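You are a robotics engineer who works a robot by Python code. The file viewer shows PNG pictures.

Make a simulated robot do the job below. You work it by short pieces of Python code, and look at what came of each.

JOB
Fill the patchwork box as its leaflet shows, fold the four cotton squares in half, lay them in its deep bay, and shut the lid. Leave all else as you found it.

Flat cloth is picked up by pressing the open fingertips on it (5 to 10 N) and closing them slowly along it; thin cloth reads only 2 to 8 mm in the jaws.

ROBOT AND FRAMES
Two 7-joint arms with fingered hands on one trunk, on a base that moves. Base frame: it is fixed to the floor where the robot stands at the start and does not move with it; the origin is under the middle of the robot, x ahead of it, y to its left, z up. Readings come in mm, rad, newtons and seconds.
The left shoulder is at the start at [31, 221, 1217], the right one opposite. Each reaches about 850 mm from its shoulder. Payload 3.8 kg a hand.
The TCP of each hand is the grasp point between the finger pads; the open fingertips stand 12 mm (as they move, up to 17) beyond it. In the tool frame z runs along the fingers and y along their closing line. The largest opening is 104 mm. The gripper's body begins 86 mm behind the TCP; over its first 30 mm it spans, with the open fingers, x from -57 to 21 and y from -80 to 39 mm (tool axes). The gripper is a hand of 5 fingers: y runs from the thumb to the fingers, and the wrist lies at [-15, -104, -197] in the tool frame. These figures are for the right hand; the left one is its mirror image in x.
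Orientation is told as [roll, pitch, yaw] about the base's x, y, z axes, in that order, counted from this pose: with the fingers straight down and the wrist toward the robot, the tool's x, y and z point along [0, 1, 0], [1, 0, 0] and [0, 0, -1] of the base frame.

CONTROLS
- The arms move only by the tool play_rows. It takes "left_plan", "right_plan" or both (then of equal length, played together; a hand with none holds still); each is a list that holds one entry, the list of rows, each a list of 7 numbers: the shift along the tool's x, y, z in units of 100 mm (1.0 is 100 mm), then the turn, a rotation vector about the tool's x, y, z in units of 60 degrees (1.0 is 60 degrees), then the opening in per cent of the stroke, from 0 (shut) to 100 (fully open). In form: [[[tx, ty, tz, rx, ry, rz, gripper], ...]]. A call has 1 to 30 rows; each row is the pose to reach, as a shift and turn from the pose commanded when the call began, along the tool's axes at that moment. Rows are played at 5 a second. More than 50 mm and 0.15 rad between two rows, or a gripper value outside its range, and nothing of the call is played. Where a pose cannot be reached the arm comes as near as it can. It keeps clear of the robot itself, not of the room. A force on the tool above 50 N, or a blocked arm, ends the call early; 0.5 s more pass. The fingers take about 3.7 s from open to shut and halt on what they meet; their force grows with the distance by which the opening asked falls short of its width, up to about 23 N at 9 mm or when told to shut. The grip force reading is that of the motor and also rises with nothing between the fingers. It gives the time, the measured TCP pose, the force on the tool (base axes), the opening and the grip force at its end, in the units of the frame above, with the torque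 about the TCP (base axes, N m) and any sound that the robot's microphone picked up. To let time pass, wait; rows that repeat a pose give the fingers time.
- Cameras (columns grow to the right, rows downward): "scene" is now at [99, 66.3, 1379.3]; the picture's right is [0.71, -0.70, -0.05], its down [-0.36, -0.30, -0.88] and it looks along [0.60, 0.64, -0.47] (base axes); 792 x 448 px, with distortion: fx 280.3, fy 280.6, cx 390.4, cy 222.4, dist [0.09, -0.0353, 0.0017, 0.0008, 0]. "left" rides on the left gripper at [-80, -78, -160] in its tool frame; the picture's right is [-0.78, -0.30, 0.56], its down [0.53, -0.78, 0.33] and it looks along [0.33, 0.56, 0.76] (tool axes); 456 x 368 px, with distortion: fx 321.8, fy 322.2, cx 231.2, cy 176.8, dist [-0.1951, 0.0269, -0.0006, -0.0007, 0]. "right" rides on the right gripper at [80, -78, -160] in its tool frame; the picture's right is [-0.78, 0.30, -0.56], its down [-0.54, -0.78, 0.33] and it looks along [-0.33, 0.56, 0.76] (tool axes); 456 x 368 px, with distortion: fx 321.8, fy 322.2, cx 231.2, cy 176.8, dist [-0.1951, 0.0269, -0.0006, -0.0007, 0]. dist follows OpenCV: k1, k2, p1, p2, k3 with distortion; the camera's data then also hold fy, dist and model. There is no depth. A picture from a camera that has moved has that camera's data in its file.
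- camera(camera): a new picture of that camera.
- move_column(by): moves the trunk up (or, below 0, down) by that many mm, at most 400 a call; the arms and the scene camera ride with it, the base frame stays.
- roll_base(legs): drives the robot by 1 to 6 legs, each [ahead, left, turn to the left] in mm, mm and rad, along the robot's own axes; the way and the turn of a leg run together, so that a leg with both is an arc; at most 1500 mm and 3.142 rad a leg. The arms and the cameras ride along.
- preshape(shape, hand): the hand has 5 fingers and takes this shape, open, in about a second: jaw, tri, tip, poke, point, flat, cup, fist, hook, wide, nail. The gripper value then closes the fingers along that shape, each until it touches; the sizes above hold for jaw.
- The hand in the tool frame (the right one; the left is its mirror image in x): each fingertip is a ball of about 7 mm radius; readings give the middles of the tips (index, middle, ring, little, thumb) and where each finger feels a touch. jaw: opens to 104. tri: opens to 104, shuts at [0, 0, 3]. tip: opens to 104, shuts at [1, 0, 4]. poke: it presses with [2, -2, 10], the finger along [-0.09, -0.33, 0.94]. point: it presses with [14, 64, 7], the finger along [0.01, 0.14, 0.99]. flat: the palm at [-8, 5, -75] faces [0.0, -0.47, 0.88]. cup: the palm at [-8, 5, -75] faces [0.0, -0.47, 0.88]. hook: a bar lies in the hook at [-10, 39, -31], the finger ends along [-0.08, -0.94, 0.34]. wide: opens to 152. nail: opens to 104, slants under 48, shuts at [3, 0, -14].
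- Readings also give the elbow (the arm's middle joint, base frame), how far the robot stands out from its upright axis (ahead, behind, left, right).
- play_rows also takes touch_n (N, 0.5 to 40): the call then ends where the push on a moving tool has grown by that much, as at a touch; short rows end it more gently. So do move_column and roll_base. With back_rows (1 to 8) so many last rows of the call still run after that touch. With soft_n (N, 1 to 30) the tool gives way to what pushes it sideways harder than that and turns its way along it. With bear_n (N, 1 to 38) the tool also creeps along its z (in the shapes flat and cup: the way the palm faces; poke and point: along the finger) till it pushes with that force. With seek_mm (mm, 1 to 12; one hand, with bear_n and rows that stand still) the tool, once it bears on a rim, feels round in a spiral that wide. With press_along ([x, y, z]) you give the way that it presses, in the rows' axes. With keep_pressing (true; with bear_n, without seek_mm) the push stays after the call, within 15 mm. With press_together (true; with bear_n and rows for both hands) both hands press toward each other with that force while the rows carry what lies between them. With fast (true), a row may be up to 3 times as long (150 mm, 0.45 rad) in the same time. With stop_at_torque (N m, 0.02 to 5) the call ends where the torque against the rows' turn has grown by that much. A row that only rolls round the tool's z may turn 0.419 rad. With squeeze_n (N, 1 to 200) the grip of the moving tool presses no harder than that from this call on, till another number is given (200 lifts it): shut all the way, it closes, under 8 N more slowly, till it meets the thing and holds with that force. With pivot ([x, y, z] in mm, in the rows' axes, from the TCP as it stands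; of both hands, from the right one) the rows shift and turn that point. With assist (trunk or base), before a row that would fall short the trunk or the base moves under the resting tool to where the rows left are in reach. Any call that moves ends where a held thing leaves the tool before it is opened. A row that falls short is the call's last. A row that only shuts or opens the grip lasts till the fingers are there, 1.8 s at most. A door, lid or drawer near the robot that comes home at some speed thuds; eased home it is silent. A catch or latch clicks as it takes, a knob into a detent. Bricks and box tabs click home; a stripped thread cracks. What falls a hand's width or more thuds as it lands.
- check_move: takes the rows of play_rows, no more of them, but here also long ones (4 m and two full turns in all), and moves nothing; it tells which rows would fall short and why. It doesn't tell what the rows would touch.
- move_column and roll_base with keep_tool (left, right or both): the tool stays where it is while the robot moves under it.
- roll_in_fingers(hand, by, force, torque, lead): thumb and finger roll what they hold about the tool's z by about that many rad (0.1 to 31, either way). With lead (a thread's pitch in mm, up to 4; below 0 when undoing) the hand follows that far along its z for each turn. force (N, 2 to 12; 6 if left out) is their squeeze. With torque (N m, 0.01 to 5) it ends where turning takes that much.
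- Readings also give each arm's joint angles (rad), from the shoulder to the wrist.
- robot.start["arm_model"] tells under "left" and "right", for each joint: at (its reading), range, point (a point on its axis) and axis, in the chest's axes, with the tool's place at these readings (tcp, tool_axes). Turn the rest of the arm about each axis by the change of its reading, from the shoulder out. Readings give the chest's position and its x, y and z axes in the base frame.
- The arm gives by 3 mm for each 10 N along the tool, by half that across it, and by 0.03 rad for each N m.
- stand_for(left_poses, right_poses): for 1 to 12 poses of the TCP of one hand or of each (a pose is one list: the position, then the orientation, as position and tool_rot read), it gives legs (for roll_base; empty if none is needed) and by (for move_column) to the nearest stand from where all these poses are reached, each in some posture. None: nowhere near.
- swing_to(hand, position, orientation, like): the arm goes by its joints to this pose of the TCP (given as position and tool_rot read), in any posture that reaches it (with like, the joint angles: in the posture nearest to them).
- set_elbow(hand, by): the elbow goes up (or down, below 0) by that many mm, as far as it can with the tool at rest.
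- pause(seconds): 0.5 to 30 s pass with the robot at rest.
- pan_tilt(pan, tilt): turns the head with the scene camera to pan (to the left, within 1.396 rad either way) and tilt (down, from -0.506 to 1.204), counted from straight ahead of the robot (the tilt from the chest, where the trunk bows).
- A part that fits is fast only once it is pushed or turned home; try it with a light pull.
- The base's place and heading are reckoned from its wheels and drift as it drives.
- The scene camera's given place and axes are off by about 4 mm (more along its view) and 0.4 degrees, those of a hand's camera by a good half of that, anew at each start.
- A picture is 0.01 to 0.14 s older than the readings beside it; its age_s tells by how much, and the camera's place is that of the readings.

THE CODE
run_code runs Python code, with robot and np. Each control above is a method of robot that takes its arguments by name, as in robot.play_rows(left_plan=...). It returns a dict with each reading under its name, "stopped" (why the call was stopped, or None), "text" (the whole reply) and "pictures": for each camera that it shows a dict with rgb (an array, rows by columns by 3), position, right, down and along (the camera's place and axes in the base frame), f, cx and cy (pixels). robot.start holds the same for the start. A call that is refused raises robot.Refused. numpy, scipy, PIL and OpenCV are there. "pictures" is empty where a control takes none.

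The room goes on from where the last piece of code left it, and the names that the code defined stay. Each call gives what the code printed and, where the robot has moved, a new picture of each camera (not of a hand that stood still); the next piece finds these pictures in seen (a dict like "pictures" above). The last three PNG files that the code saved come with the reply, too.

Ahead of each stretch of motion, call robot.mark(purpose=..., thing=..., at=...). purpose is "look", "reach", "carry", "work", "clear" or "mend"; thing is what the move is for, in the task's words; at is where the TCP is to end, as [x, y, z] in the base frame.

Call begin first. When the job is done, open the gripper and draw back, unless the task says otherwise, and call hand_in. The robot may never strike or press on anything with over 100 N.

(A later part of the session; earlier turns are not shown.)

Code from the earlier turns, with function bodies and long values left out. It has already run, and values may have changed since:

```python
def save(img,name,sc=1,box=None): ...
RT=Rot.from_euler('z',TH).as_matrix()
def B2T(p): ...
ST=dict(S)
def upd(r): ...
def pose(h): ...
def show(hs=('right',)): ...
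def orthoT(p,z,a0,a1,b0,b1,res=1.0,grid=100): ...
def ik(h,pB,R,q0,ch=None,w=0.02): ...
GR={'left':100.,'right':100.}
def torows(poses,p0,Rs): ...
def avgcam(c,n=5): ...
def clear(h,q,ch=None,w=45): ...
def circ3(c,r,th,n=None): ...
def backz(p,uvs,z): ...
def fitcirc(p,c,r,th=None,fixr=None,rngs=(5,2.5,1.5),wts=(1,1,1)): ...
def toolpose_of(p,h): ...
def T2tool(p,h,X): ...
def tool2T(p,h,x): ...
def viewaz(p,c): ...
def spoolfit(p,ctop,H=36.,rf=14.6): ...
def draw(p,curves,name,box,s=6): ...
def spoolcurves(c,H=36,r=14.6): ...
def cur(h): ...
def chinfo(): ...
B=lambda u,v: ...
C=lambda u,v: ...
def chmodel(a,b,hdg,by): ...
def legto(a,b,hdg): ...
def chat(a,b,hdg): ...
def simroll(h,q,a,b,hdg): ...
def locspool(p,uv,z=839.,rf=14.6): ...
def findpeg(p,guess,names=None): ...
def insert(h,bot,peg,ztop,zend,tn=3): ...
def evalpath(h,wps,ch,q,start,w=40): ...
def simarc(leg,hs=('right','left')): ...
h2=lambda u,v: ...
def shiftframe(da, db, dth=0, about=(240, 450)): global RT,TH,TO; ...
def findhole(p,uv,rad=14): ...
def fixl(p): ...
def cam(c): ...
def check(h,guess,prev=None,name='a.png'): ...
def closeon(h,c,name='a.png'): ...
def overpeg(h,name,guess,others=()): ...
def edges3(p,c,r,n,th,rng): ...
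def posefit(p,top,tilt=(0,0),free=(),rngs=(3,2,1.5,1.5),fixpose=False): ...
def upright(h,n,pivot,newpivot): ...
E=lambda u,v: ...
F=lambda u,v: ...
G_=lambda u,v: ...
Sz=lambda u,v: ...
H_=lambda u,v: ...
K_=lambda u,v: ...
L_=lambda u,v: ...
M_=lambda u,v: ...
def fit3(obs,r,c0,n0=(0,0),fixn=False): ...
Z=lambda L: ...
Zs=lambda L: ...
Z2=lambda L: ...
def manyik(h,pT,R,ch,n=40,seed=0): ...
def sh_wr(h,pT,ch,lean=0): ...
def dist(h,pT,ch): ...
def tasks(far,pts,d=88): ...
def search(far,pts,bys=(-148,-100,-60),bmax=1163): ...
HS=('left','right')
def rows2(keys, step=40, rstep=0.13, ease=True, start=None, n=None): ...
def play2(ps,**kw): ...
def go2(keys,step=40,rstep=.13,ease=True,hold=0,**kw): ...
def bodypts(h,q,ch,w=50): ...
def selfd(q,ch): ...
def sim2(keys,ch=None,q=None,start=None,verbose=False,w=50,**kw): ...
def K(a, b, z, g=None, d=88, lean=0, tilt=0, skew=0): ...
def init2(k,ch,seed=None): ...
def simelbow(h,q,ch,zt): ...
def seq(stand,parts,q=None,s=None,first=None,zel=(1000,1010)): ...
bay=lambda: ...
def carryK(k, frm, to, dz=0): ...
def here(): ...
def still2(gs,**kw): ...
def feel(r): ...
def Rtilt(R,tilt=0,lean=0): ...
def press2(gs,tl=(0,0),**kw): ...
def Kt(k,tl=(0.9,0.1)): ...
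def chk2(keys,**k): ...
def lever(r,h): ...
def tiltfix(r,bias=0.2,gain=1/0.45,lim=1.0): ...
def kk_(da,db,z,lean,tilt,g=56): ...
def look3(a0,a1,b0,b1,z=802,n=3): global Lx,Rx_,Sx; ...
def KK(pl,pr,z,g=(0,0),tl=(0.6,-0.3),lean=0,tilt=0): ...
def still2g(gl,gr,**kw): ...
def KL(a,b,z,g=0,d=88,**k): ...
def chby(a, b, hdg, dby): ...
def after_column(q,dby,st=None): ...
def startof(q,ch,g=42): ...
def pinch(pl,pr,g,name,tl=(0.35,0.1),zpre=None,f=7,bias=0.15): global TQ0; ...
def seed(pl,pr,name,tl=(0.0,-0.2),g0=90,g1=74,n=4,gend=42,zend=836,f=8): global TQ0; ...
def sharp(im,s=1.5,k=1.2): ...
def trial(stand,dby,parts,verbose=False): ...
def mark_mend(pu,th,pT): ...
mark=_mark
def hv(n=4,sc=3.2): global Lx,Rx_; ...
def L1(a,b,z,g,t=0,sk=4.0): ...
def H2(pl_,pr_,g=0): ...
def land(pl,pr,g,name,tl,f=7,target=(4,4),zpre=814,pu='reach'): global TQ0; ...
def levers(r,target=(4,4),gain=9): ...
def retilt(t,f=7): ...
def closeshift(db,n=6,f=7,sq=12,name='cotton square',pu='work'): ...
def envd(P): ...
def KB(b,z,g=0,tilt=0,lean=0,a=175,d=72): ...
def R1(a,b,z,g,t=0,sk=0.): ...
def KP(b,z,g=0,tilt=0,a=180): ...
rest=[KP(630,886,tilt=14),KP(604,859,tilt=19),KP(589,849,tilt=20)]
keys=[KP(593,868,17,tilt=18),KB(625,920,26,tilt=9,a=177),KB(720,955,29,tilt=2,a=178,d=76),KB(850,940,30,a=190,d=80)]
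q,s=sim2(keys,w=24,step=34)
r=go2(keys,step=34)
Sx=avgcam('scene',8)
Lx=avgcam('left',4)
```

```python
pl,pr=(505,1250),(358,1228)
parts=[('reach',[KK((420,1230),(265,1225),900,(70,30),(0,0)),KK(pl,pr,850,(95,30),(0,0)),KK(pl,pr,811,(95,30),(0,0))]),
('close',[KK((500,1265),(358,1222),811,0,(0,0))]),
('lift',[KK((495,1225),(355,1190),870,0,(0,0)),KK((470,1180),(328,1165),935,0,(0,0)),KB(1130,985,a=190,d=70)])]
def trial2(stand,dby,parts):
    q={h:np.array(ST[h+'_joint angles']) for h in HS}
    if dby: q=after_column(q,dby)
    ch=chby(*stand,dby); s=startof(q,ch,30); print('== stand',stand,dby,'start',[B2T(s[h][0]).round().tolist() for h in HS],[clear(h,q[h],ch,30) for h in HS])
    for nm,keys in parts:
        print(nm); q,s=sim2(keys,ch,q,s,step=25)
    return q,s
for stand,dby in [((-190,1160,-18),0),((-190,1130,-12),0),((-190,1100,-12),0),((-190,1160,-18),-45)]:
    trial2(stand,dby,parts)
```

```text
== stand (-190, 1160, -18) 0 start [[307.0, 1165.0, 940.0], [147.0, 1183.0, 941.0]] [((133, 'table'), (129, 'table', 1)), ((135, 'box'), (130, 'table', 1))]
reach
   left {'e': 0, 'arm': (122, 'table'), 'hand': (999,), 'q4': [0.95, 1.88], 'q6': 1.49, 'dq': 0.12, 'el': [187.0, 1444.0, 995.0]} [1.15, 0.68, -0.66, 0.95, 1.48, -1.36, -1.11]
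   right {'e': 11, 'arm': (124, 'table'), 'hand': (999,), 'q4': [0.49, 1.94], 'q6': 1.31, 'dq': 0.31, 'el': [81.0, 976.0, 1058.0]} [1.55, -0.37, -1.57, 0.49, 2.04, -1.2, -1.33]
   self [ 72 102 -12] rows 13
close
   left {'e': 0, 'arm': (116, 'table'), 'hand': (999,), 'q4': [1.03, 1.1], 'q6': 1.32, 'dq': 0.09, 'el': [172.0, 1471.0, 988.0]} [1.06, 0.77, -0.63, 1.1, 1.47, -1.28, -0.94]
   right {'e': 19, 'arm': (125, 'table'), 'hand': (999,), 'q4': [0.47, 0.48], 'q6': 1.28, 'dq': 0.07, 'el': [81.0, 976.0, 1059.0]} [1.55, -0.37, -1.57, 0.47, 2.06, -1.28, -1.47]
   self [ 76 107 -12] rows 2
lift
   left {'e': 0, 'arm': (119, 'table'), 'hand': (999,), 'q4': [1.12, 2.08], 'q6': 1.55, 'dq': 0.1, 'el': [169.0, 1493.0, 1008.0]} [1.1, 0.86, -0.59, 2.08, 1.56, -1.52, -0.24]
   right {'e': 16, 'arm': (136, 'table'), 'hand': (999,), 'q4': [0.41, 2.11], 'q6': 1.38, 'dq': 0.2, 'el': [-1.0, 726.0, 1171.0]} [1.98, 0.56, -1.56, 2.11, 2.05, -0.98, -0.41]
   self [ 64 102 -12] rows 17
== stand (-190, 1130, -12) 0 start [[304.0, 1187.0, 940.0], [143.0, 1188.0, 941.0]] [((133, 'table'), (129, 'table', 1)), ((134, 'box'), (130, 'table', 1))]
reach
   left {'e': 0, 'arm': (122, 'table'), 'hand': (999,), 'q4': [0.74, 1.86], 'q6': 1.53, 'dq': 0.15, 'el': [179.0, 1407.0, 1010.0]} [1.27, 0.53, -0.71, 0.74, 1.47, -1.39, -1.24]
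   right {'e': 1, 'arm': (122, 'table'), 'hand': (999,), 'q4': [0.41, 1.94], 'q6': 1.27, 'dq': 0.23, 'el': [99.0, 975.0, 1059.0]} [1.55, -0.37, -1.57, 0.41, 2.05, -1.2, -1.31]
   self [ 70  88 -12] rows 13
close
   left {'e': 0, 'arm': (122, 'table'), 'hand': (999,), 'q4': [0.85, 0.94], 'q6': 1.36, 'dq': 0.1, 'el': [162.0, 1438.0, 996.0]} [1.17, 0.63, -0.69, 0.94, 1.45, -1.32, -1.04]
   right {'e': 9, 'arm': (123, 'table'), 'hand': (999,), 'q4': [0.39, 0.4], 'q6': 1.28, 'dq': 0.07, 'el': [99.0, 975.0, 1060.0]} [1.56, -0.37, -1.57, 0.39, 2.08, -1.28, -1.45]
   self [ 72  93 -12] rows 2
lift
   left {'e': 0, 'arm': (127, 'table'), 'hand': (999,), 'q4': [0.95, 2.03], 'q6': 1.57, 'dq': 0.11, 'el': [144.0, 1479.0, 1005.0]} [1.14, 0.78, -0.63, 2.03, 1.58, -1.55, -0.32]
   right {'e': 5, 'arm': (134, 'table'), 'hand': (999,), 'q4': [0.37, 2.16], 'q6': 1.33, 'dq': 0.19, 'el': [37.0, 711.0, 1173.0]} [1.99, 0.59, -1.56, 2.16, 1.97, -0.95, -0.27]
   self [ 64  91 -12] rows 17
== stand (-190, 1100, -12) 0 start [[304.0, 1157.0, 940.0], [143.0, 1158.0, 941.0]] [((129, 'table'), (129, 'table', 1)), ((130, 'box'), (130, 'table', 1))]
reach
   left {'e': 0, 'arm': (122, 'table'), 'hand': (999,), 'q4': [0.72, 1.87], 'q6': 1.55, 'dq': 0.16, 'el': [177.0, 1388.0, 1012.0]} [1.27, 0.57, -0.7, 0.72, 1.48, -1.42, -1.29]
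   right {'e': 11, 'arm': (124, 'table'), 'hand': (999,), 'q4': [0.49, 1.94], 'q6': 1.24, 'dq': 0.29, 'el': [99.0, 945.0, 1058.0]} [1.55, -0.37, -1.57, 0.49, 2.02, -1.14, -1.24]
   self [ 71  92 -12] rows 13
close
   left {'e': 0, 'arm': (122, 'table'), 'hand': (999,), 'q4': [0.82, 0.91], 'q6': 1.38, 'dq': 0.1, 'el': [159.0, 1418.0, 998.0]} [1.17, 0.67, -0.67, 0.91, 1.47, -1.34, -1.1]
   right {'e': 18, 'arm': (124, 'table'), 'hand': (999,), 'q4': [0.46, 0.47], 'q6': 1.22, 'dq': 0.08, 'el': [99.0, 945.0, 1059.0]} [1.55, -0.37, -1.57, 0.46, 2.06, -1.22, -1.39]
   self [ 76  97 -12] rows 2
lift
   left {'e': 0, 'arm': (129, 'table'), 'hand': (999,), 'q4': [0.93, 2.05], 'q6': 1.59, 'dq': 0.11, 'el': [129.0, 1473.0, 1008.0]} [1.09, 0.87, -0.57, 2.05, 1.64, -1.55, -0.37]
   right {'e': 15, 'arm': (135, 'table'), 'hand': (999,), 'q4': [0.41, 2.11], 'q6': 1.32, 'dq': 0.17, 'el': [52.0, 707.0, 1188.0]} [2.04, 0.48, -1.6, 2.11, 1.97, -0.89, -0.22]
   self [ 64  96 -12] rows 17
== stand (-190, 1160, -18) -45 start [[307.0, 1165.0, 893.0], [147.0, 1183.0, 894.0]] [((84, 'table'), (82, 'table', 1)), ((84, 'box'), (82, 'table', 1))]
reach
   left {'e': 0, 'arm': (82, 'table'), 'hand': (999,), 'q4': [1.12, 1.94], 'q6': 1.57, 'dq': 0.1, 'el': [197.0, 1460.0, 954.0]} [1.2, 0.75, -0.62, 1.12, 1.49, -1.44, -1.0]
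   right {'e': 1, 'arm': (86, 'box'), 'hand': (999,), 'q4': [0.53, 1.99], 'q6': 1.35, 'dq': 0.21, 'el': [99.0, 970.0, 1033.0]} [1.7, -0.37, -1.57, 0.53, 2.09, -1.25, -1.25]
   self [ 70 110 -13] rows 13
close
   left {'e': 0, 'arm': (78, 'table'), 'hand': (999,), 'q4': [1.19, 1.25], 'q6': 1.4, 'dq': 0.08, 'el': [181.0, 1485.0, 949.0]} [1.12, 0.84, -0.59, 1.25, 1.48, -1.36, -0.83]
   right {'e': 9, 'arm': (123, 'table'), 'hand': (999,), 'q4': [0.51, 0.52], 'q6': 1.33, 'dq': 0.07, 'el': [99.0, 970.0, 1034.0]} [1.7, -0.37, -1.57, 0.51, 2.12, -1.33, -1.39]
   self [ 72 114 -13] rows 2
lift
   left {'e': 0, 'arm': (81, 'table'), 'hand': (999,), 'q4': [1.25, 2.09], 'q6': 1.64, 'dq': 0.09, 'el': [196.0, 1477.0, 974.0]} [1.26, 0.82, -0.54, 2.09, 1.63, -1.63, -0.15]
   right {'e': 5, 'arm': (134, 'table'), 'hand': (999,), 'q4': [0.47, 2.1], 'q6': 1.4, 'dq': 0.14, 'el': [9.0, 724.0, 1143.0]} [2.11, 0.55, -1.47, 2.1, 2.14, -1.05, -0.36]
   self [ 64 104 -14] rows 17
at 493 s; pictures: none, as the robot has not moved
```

```python
import io,contextlib
def score(stand,dby,parts):
    q={h:np.array(ST[h+'_joint angles']) for h in HS}
    if dby: q=after_column(q,dby)
    ch=chby(*stand,dby); s=startof(q,ch,30); E=0; q4=[9,9]; q2=9; cl=999
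    for nm,keys in parts:
        ps=rows2(keys,start=s,step=30)
        for i in range(len(ps['left'])):
            for j,h in enumerate(HS):
                p,R,g=ps[h][i]; q[h],e,er,el,wr=ik(h,p,R,q[h],ch); E=max(E,e); q4[j]=min(q4[j],q[h][3]); cl=min(cl,clear(h,q[h],ch)[0][0])
            q2=min(q2,q['right'][1])
        s={h:ps[h][-1] for h in HS}
    print(stand,dby,'leg',round(np.hypot(stand[0]-50,stand[1]-1420)),'E',round(E),'q4',np.round(q4,2),'q2r',round(q2,2),'clear',cl)
for dby in (0,-45,-80):
    for stand in [(-188,1168,-18),(-188,1168,-12),(-188,1168,-6),(-205,1190,-10),(-188,1168,0)]:
        score(stand,dby,parts[:2])
```

```text
(-188, 1168, -18) 0 leg 347 E 16 q4 [0.97 0.45] q2r -0.37 clear 115
(-188, 1168, -12) 0 leg 347 E 0 q4 [0.77 0.41] q2r -0.31 clear 113
(-188, 1168, -6) 0 leg 347 E 0 q4 [0.43 0.78] q2r -0.02 clear 89
(-205, 1190, -10) 0 leg 343 E 0 q4 [0.31 0.34] q2r -0.27 clear 86
(-188, 1168, 0) 0 leg 347 E 17 q4 [0.06 1.  ] q2r 0.19 clear 63
(-188, 1168, -18) -45 leg 347 E 5 q4 [1.13 0.49] q2r -0.37 clear 78
(-188, 1168, -12) -45 leg 347 E 0 q4 [0.98 0.74] q2r -0.16 clear 80
(-188, 1168, -6) -45 leg 347 E 0 q4 [0.77 0.98] q2r 0.06 clear 84
(-205, 1190, -10) -45 leg 343 E 0 q4 [0.73 0.72] q2r -0.1 clear 82
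(-188, 1168, 0) -45 leg 347 E 0 q4 [0.39 1.16] q2r 0.26 clear 57
(-188, 1168, -18) -80 leg 347 E 0 q4 [1.22 0.57] q2r -0.36 clear 50
(-188, 1168, -12) -80 leg 347 E 0 q4 [1.08 0.87] q2r -0.11 clear 51
(-188, 1168, -6) -80 leg 347 E 0 q4 [0.91 1.08] q2r 0.1 clear 59
(-205, 1190, -10) -80 leg 343 E 0 q4 [0.87 0.86] q2r -0.04 clear 61
(-188, 1168, 0) -80 leg 347 E 0 q4 [0.65 1.25] q2r 0.29 clear 52
at 493 s; pictures: none, as the robot has not moved
```

```python
mark('reach','pink cotton square',[430,1235,811])
upd(robot.roll_base(legs=[legto(-189,1166,-9)])); show(HS)
upd(robot.move_column(by=-45)); show(HS)
keys=[KK((400,1235),(245,1228),895,(60,30),(0,0)),KK((500,1245),(352,1232),880,(90,30),(0,0))]
q,s=sim2(keys,step=30)
q,s=sim2([KK(pl,pr,811,(95,30),(0,0)),KK((510,1280),(358,1222),811,0,(0,0))],None,q,s,step=30)
```

```text
stopped: stopped in leg 1: the robot was blocked (the scanner: something stands in the base's way); the commanded pose is now the measured one | t 499.8 | base (array([-188.87, 1151.34]), np.float64(-9.1)) | chest [-167.44 1150.39 1118.6 ] | travel [-193.0, 263.0]
left [ 303.81 1238.9   939.5 ] ypr [-87.29  -0.17  -0.23] w 30.8 gf 0.0 F [0.22 0.01 0.2 ] elbow [  99.28 1554.28 1001.1 ] q [1.016, 0.909, -0.588, 1.906, 1.632, -1.492, -0.583]
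right [ 144.22 1230.7   939.7 ] ypr [92.39  0.17  0.29] w 30.1 gf 0.1 F [ 0.81 -0.13  0.7 ] elbow [ 103.41  808.26 1085.9 ] q [1.644, 0.351, -1.401, 1.998, 1.63, -1.096, -0.154]
stopped: None | t 501.0 | base (array([-188.96, 1151.38]), np.float64(-9.1)) | chest [-149.58 1147.16 1069.7 ] | travel [-148.0, 308.0]
left [ 303.15 1238.63  895.8 ] ypr [-87.29  -0.52   0.  ] w 30.8 gf 0.1 F [-0.25  0.43  0.2 ] elbow [ 110.4  1544.13  927.  ] q [0.969, 0.855, -0.428, 1.981, 1.581, -1.585, -0.541]
right [ 143.1  1230.63  896.  ] ypr [92.62 -0.11  0.23] w 30.1 gf 0.0 F [0.93 0.15 0.7 ] elbow [113.05 831.22 957.1 ] q [1.414, 0.258, -1.143, 2.053, 1.421, -1.377, -0.108]
   left {'e': 0, 'arm': (69, 'table'), 'hand': (999,), 'q4': [0.92, 1.92], 'q6': 1.64, 'dq': 0.17, 'el': [199.0, 1431.0, 987.0]} [1.46, 0.46, -0.64, 0.92, 1.4, -1.61, -1.04]
   right {'e': 0, 'arm': (60, 'box'), 'hand': (999,), 'q4': [1.08, 2.0], 'q6': 1.41, 'dq': 0.16, 'el': [140.0, 914.0, 999.0]} [1.56, -0.04, -1.09, 1.08, 1.56, -1.41, -0.81]
   self [70 83 27] rows 9
   left {'e': 0, 'arm': (74, 'table'), 'hand': (999,), 'q4': [0.92, 1.06], 'q6': 1.58, 'dq': 0.13, 'el': [174.0, 1464.0, 946.0]} [1.26, 0.57, -0.61, 1.06, 1.33, -1.4, -0.87]
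   right {'e': 0, 'arm': (102, 'table'), 'hand': (999,), 'q4': [0.78, 1.06], 'q6': 1.48, 'dq': 0.17, 'el': [136.0, 947.0, 987.0]} [1.51, -0.15, -1.12, 0.78, 1.62, -1.48, -1.26]
   self [68 83 14] rows 5
at 501 s; pictures: scene, right, left
```

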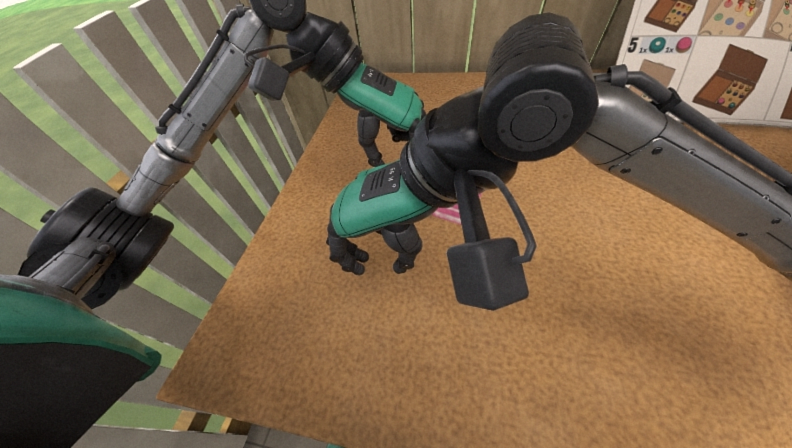

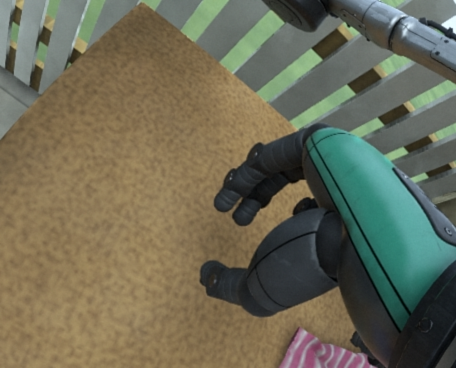

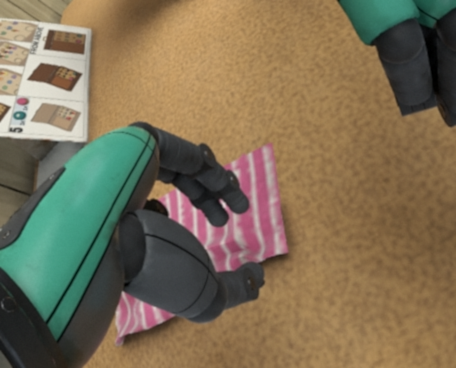

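```python
r=go2(keys,step=30); show(HS)
Lx=avgcam('left',8); Rx_=avgcam('right',8); Sx=avgcam('scene',4)
save(np.hstack([sharp(orthoT(p_,806,270,580,1070,1290,0.36,20),3) for p_ in (Rx_,Lx,Sx)]),'o.png')
save(np.hstack([sharp(Rx_['rgb'][150:368,20:370]),sharp(Lx['rgb'][150:368,200:456])]),'h.png',3.2)
print(B2T(Sx['position']),B2T(Rx_['position']),B2T(Lx['position']))
```

```text
stopped: None | t 503.2 | base (array([-188.96, 1151.38]), np.float64(-9.1)) | chest [-148.51 1147.13 1069.4 ] | travel [-148.0, 308.0]
left [ 500.56 1245.33  878.4 ] ypr [-85.22   0.4   -0.29] w 94.6 gf 0.2 F [-0.04 -0.09  0.  ] elbow [ 200.44 1428.67  988.1 ] q [1.461, 0.456, -0.632, 0.911, 1.384, -1.62, -1.049]
right [ 353.68 1230.98  878.6 ] ypr [94.91  0.4   0.  ] w 30.1 gf 0.0 F [ 0.68 -0.18  0.7 ] elbow [ 140.65  911.85 1001.8 ] q [1.573, -0.033, -1.114, 1.077, 1.581, -1.396, -0.806]
[  -2.99 1157.5  1182.8 ] [ 280.05 1147.62 1039.5 ] [ 414.36 1314.37 1039.26]
at 503 s; pictures: scene, right, left, o.png, h.png
```

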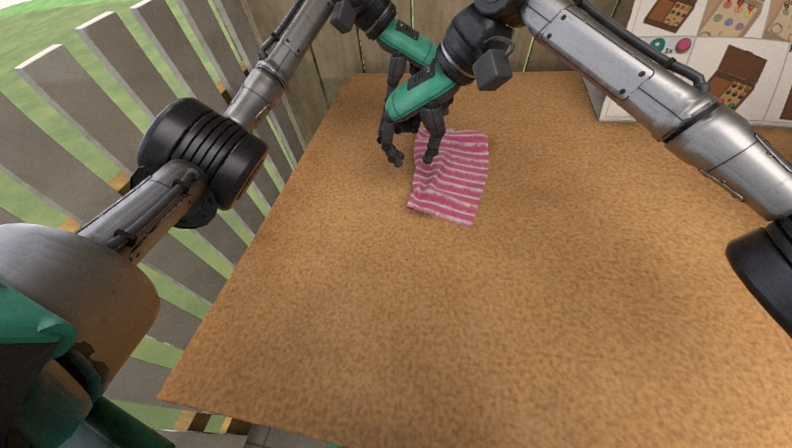

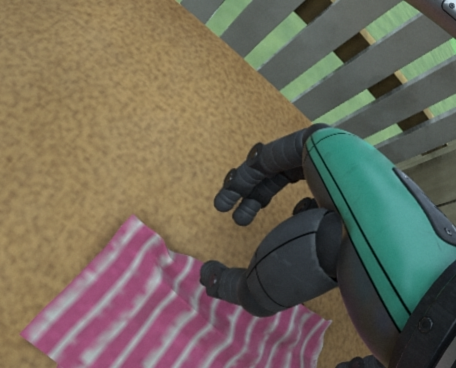

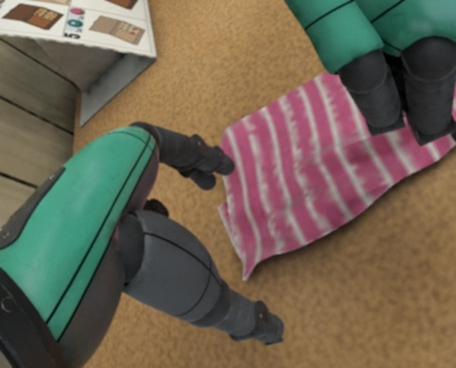

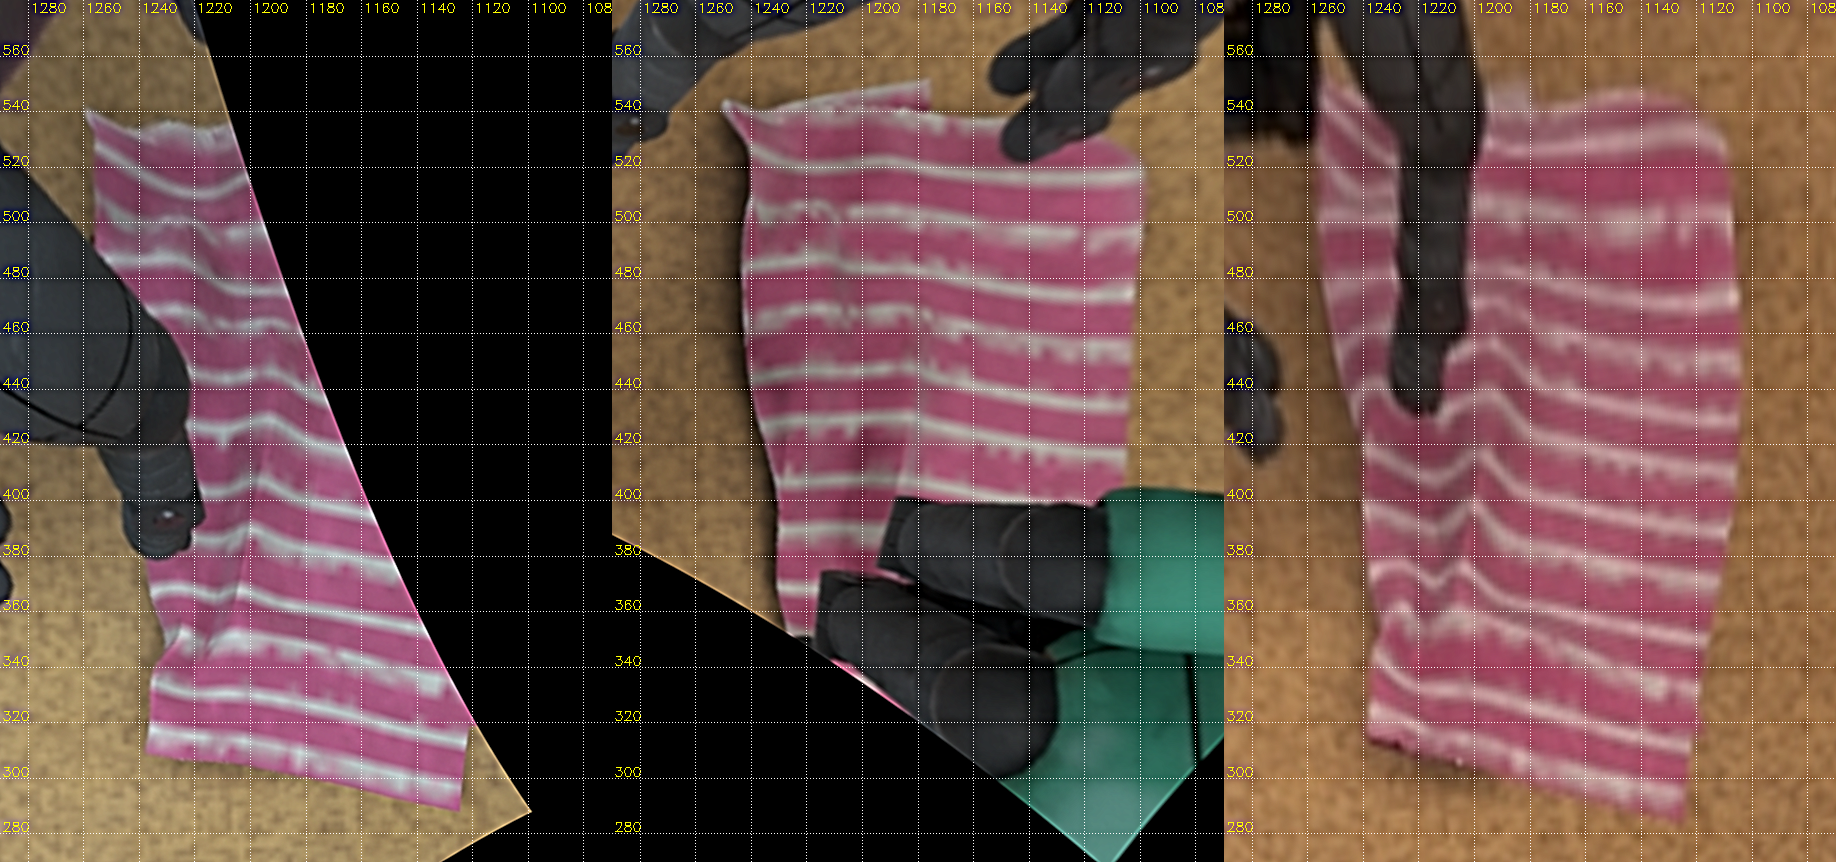

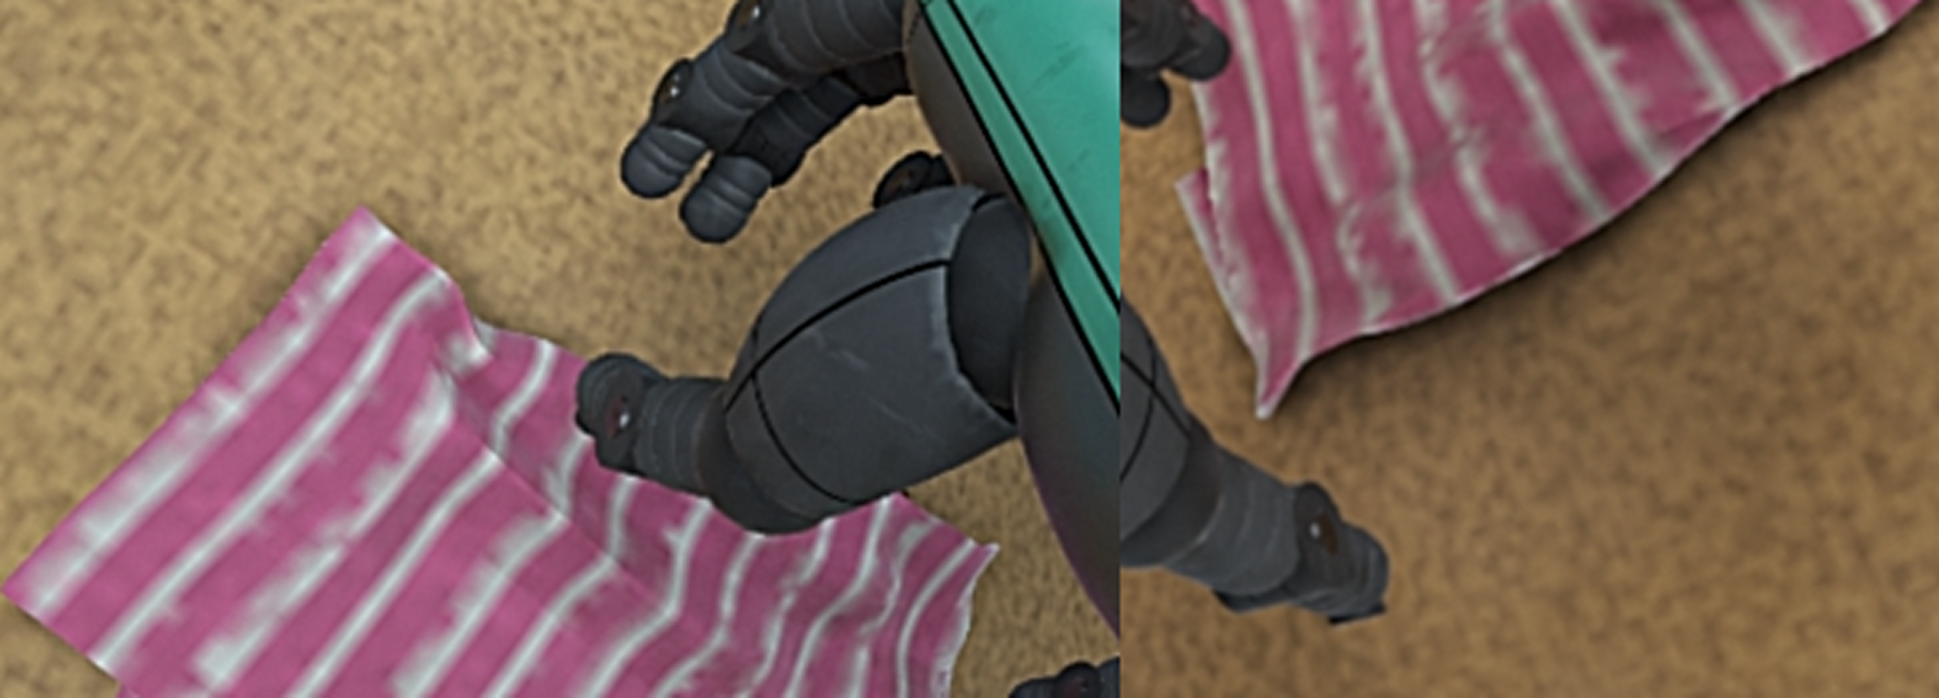

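```python
pl,pr=(496,1237),(342,1227)
r=land(pl,pr,(60,30),'pink cotton square',(0.1,0.3),f=6); t=levers(r,target=(-4,4),gain=4); show(HS); hv()
```

```text
left {'e': 0, 'arm': (85, 'table'), 'hand': (999,), 'q4': [0.92, 0.94], 'q6': 1.61, 'dq': 0.03, 'el': [191.0, 1429.0, 957.0]} [1.34, 0.45, -0.64, 0.93, 1.38, -1.52, -1.12]
   right {'e': 0, 'arm': (93, 'table'), 'hand': (999,), 'q4': [1.1, 1.17], 'q6': 1.39, 'dq': 0.04, 'el': [131.0, 897.0, 965.0]} [1.45, 0.03, -1.17, 1.17, 1.52, -1.3, -0.8]
   self [70 82 29] rows 6
F0 [array([-0. , -0.1,  0.3]), array([0.9, 0.1, 0.7])]
   left lever -26 F 6.1 z 810.7 -> tilt 0.54 [4]
   right lever -15 F 6.2 z 810.4 -> tilt 0.48 []
stopped: None | t 506.1 | base (array([-188.87, 1151.34]), np.float64(-9.1)) | chest [-149.94 1147.09 1069.8 ] | travel [-148.0, 308.0]
left [ 496.3  1236.06  810.7 ] ypr [-85.8   -0.29   0.4 ] w 63.4 gf 0.0 F [0.13 0.81 6.1 ] elbow [ 189.14 1428.15  953.9 ] q [1.33, 0.449, -0.627, 0.93, 1.367, -1.513, -1.117]
right [ 340.81 1227.54  810.4 ] ypr [93.48  0.52 -0.29] w 31.1 gf 0.1 F [ 1.88 -0.69  6.2 ] elbow [129.18 897.38 962.  ] q [1.436, 0.024, -1.162, 1.169, 1.503, -1.299, -0.801]
at 506 s; pictures: scene, right, left, h.png
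```

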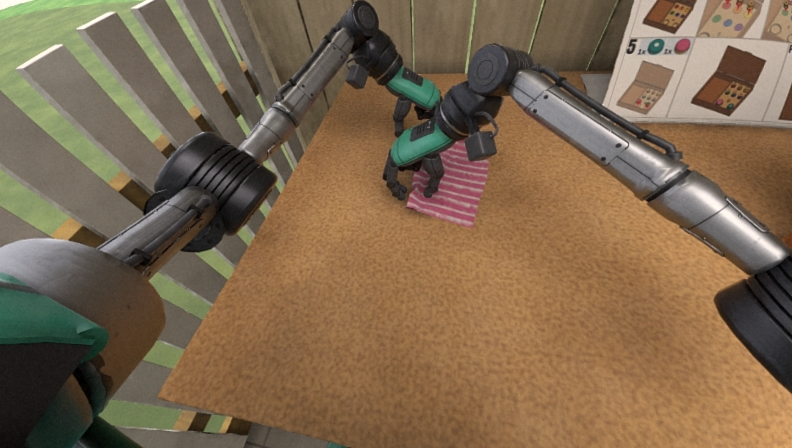

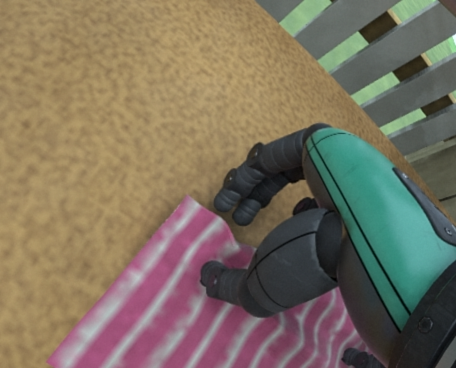

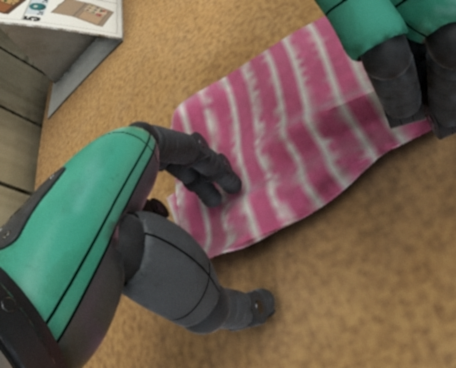

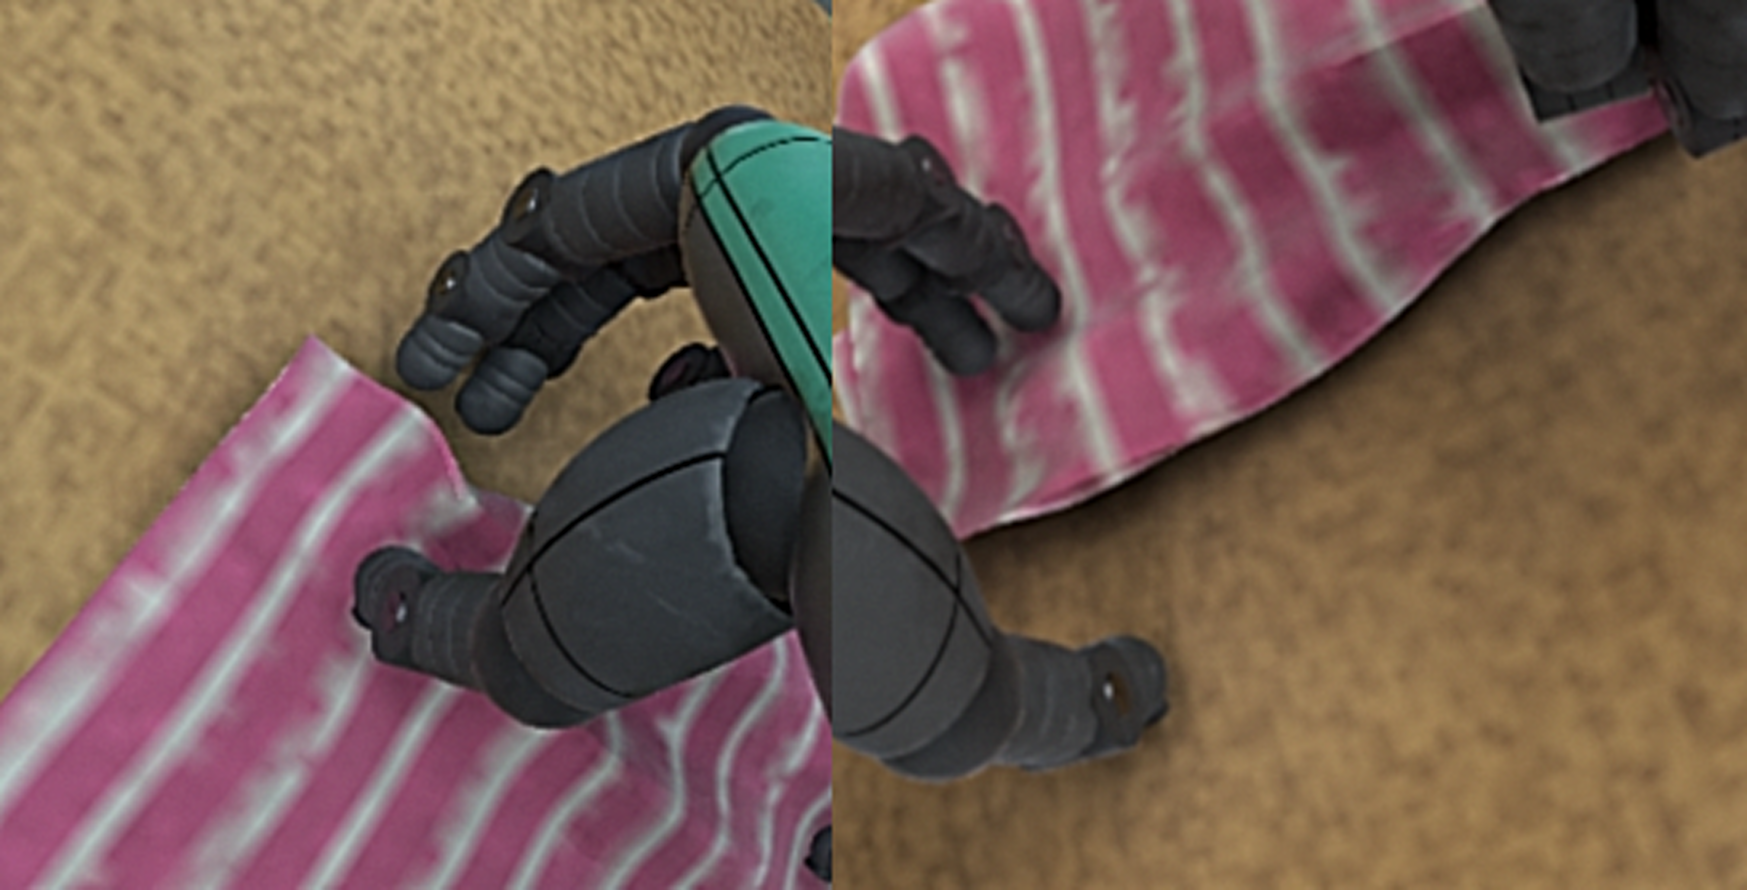

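```python
mark('work','pink cotton square',[417,1243,811])
pl_={}
p,R=pose('left'); v=RT@np.array([-np.sin(np.radians(10)),np.cos(np.radians(10)),0]); n=7
pl_['left_plan']=[torows([(p+v*21*(i+1)/n,Rtilt(R,0.3),60-30*(i+1)/n) for i in range(n)],p,R)]
p,R=pose('right'); pl_['right_plan']=[torows([(p,Rtilt(R,0.6),30)]*n,p,R)]
r=upd(robot.play_rows(**pl_,bear_n=5,squeeze_n=18)); GR['left']=30; show(HS); t=levers(r,target=(2,4)); hv()
save(np.hstack([sharp(orthoT(p_,806,270,580,1070,1310,0.4,20),3) for p_ in (Rx_,Lx)]),'o.png')
```

```text
stopped: None | t 508.0 | base (array([-188.87, 1151.34]), np.float64(-9.1)) | chest [-149.48 1146.89 1069.7 ] | travel [-148.0, 308.0]
left [ 492.77 1256.67  809.2 ] ypr [-86.31  -0.69   0.11] w 27.2 gf 0.1 F [0.31 0.74 5.  ] elbow [ 184.77 1440.65  951.1 ] q [1.307, 0.489, -0.602, 0.949, 1.388, -1.538, -1.145]
right [ 341.73 1227.91  810.4 ] ypr [93.6   0.69  0.  ] w 30.5 gf 0.1 F [ 2.31 -0.44  4.  ] elbow [130.39 900.23 962.8 ] q [1.442, 0.017, -1.162, 1.159, 1.504, -1.304, -0.801]
   left lever -12 F 5.0 z 809.2 -> tilt 0.62 []
   right lever -4 F 4.0 z 810.4 -> tilt 0.31 []
at 508 s; pictures: scene, left, h.png, o.png
```

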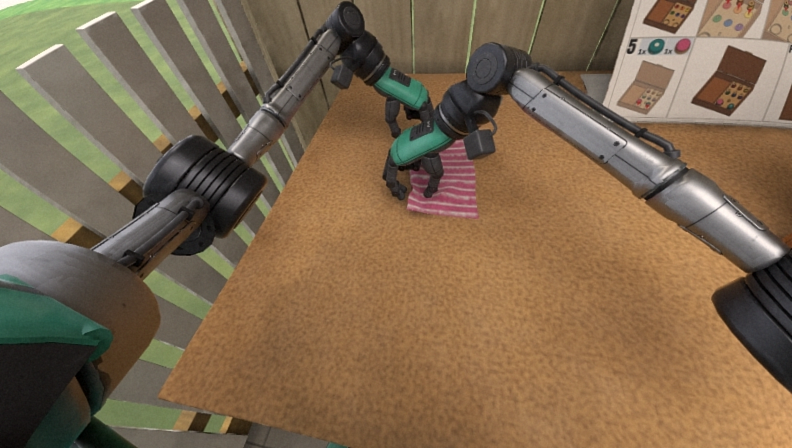

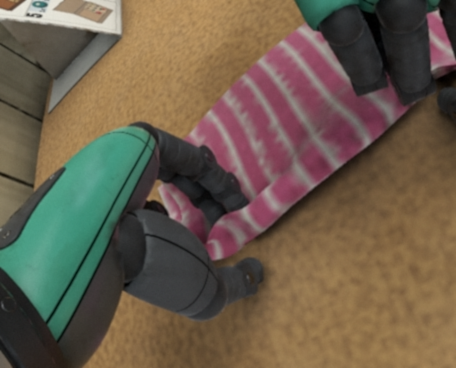

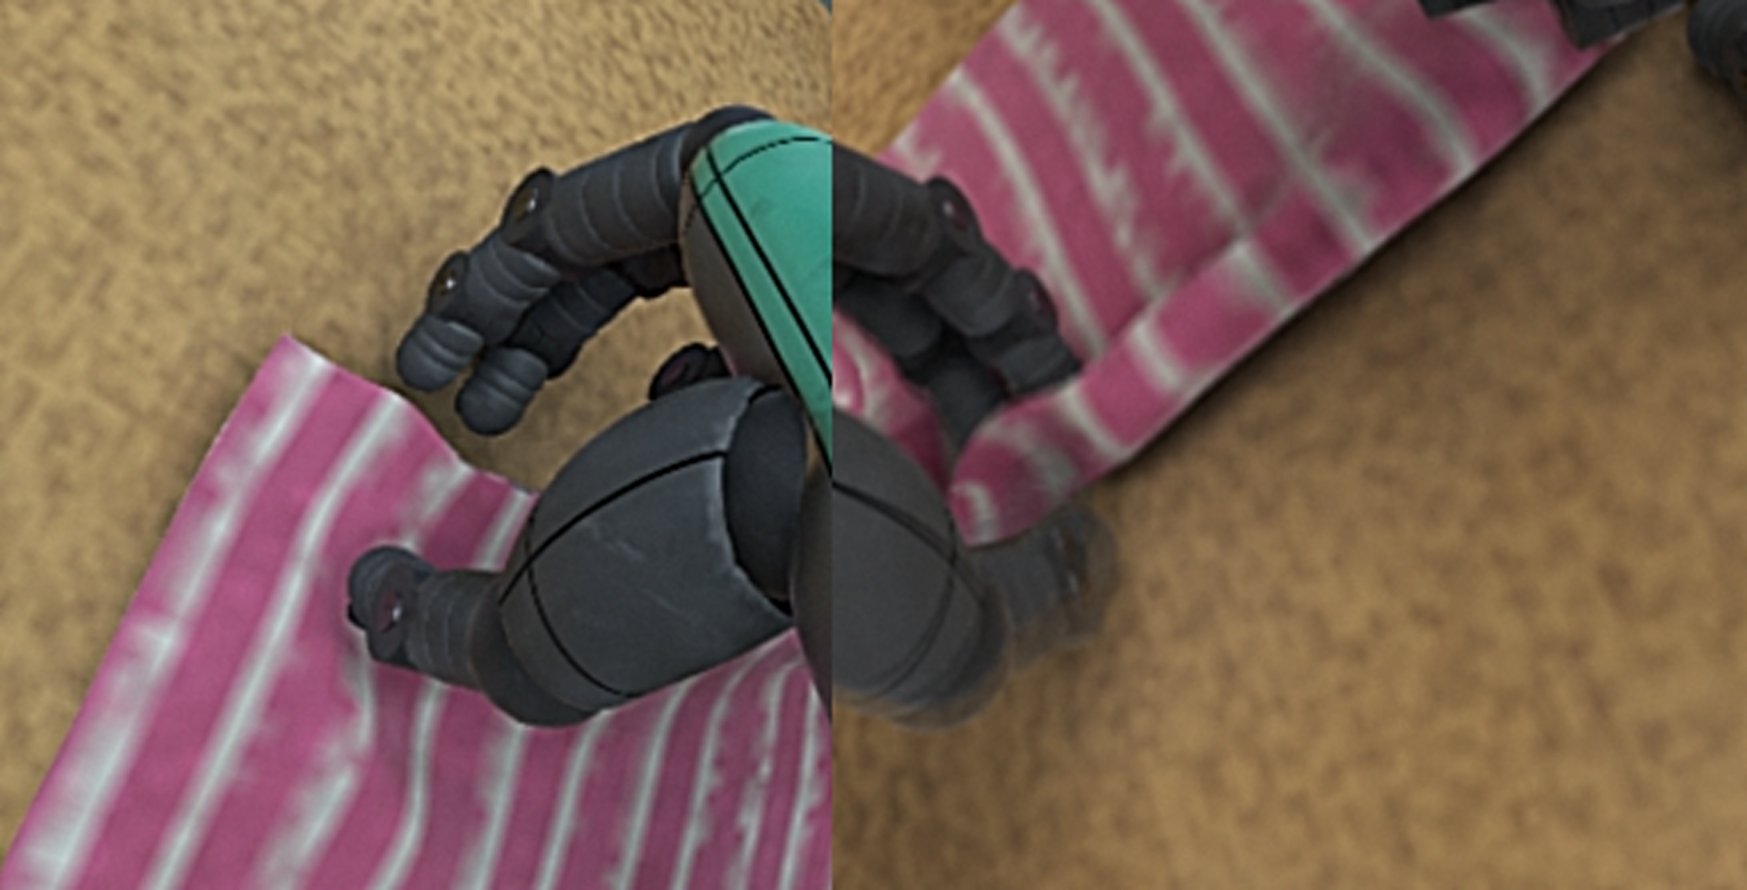

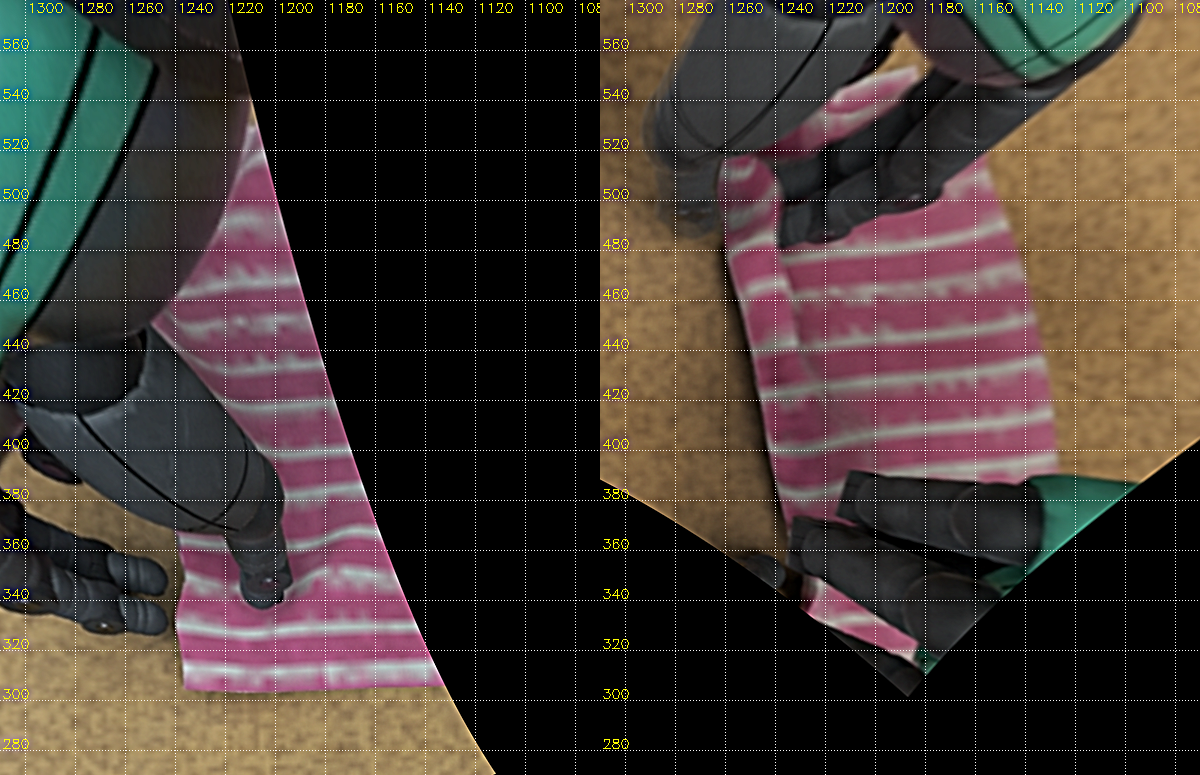

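```python
r=closeshift((2,-3),n=5,f=6,sq=18,name='pink cotton square'); hv()
```

```text
stopped: None | t 511.7 | base (array([-188.87, 1151.34]), np.float64(-9.1)) | chest [-149.94 1147.09 1069.7 ] | travel [-148.0, 308.0]
left [ 492.07 1257.84  811.7 ] ypr [-86.31  -0.57   0.11] w 0.0 gf 18.6 F [-1.19 -2.54  5.2 ] elbow [ 184.59 1440.72  951.9 ] q [1.311, 0.49, -0.602, 0.953, 1.388, -1.541, -1.143]
right [ 340.7  1225.74  810.5 ] ypr [93.6   0.52 -0.06] w 0.0 gf 17.9 F [2.09 2.37 5.5 ] elbow [129.05 897.33 962.1 ] q [1.436, 0.026, -1.159, 1.169, 1.504, -1.304, -0.803]
  left touch [None, None, None, None, [-4.0, -14.0, 13.0]] tq [0.02 0.06 0.01] tips [[-10.3, 4.0, 4.7], [6.0, 4.1, 4.2], [-0.8, -8.3, 3.8]]
  right touch [] tq [-0.06  0.14  0.09] tips [[10.0, 1.9, 4.1], [-9.4, 1.2, 4.1], [-0.2, -9.8, 3.4]]
at 512 s; pictures: scene, right, left, h.png
```

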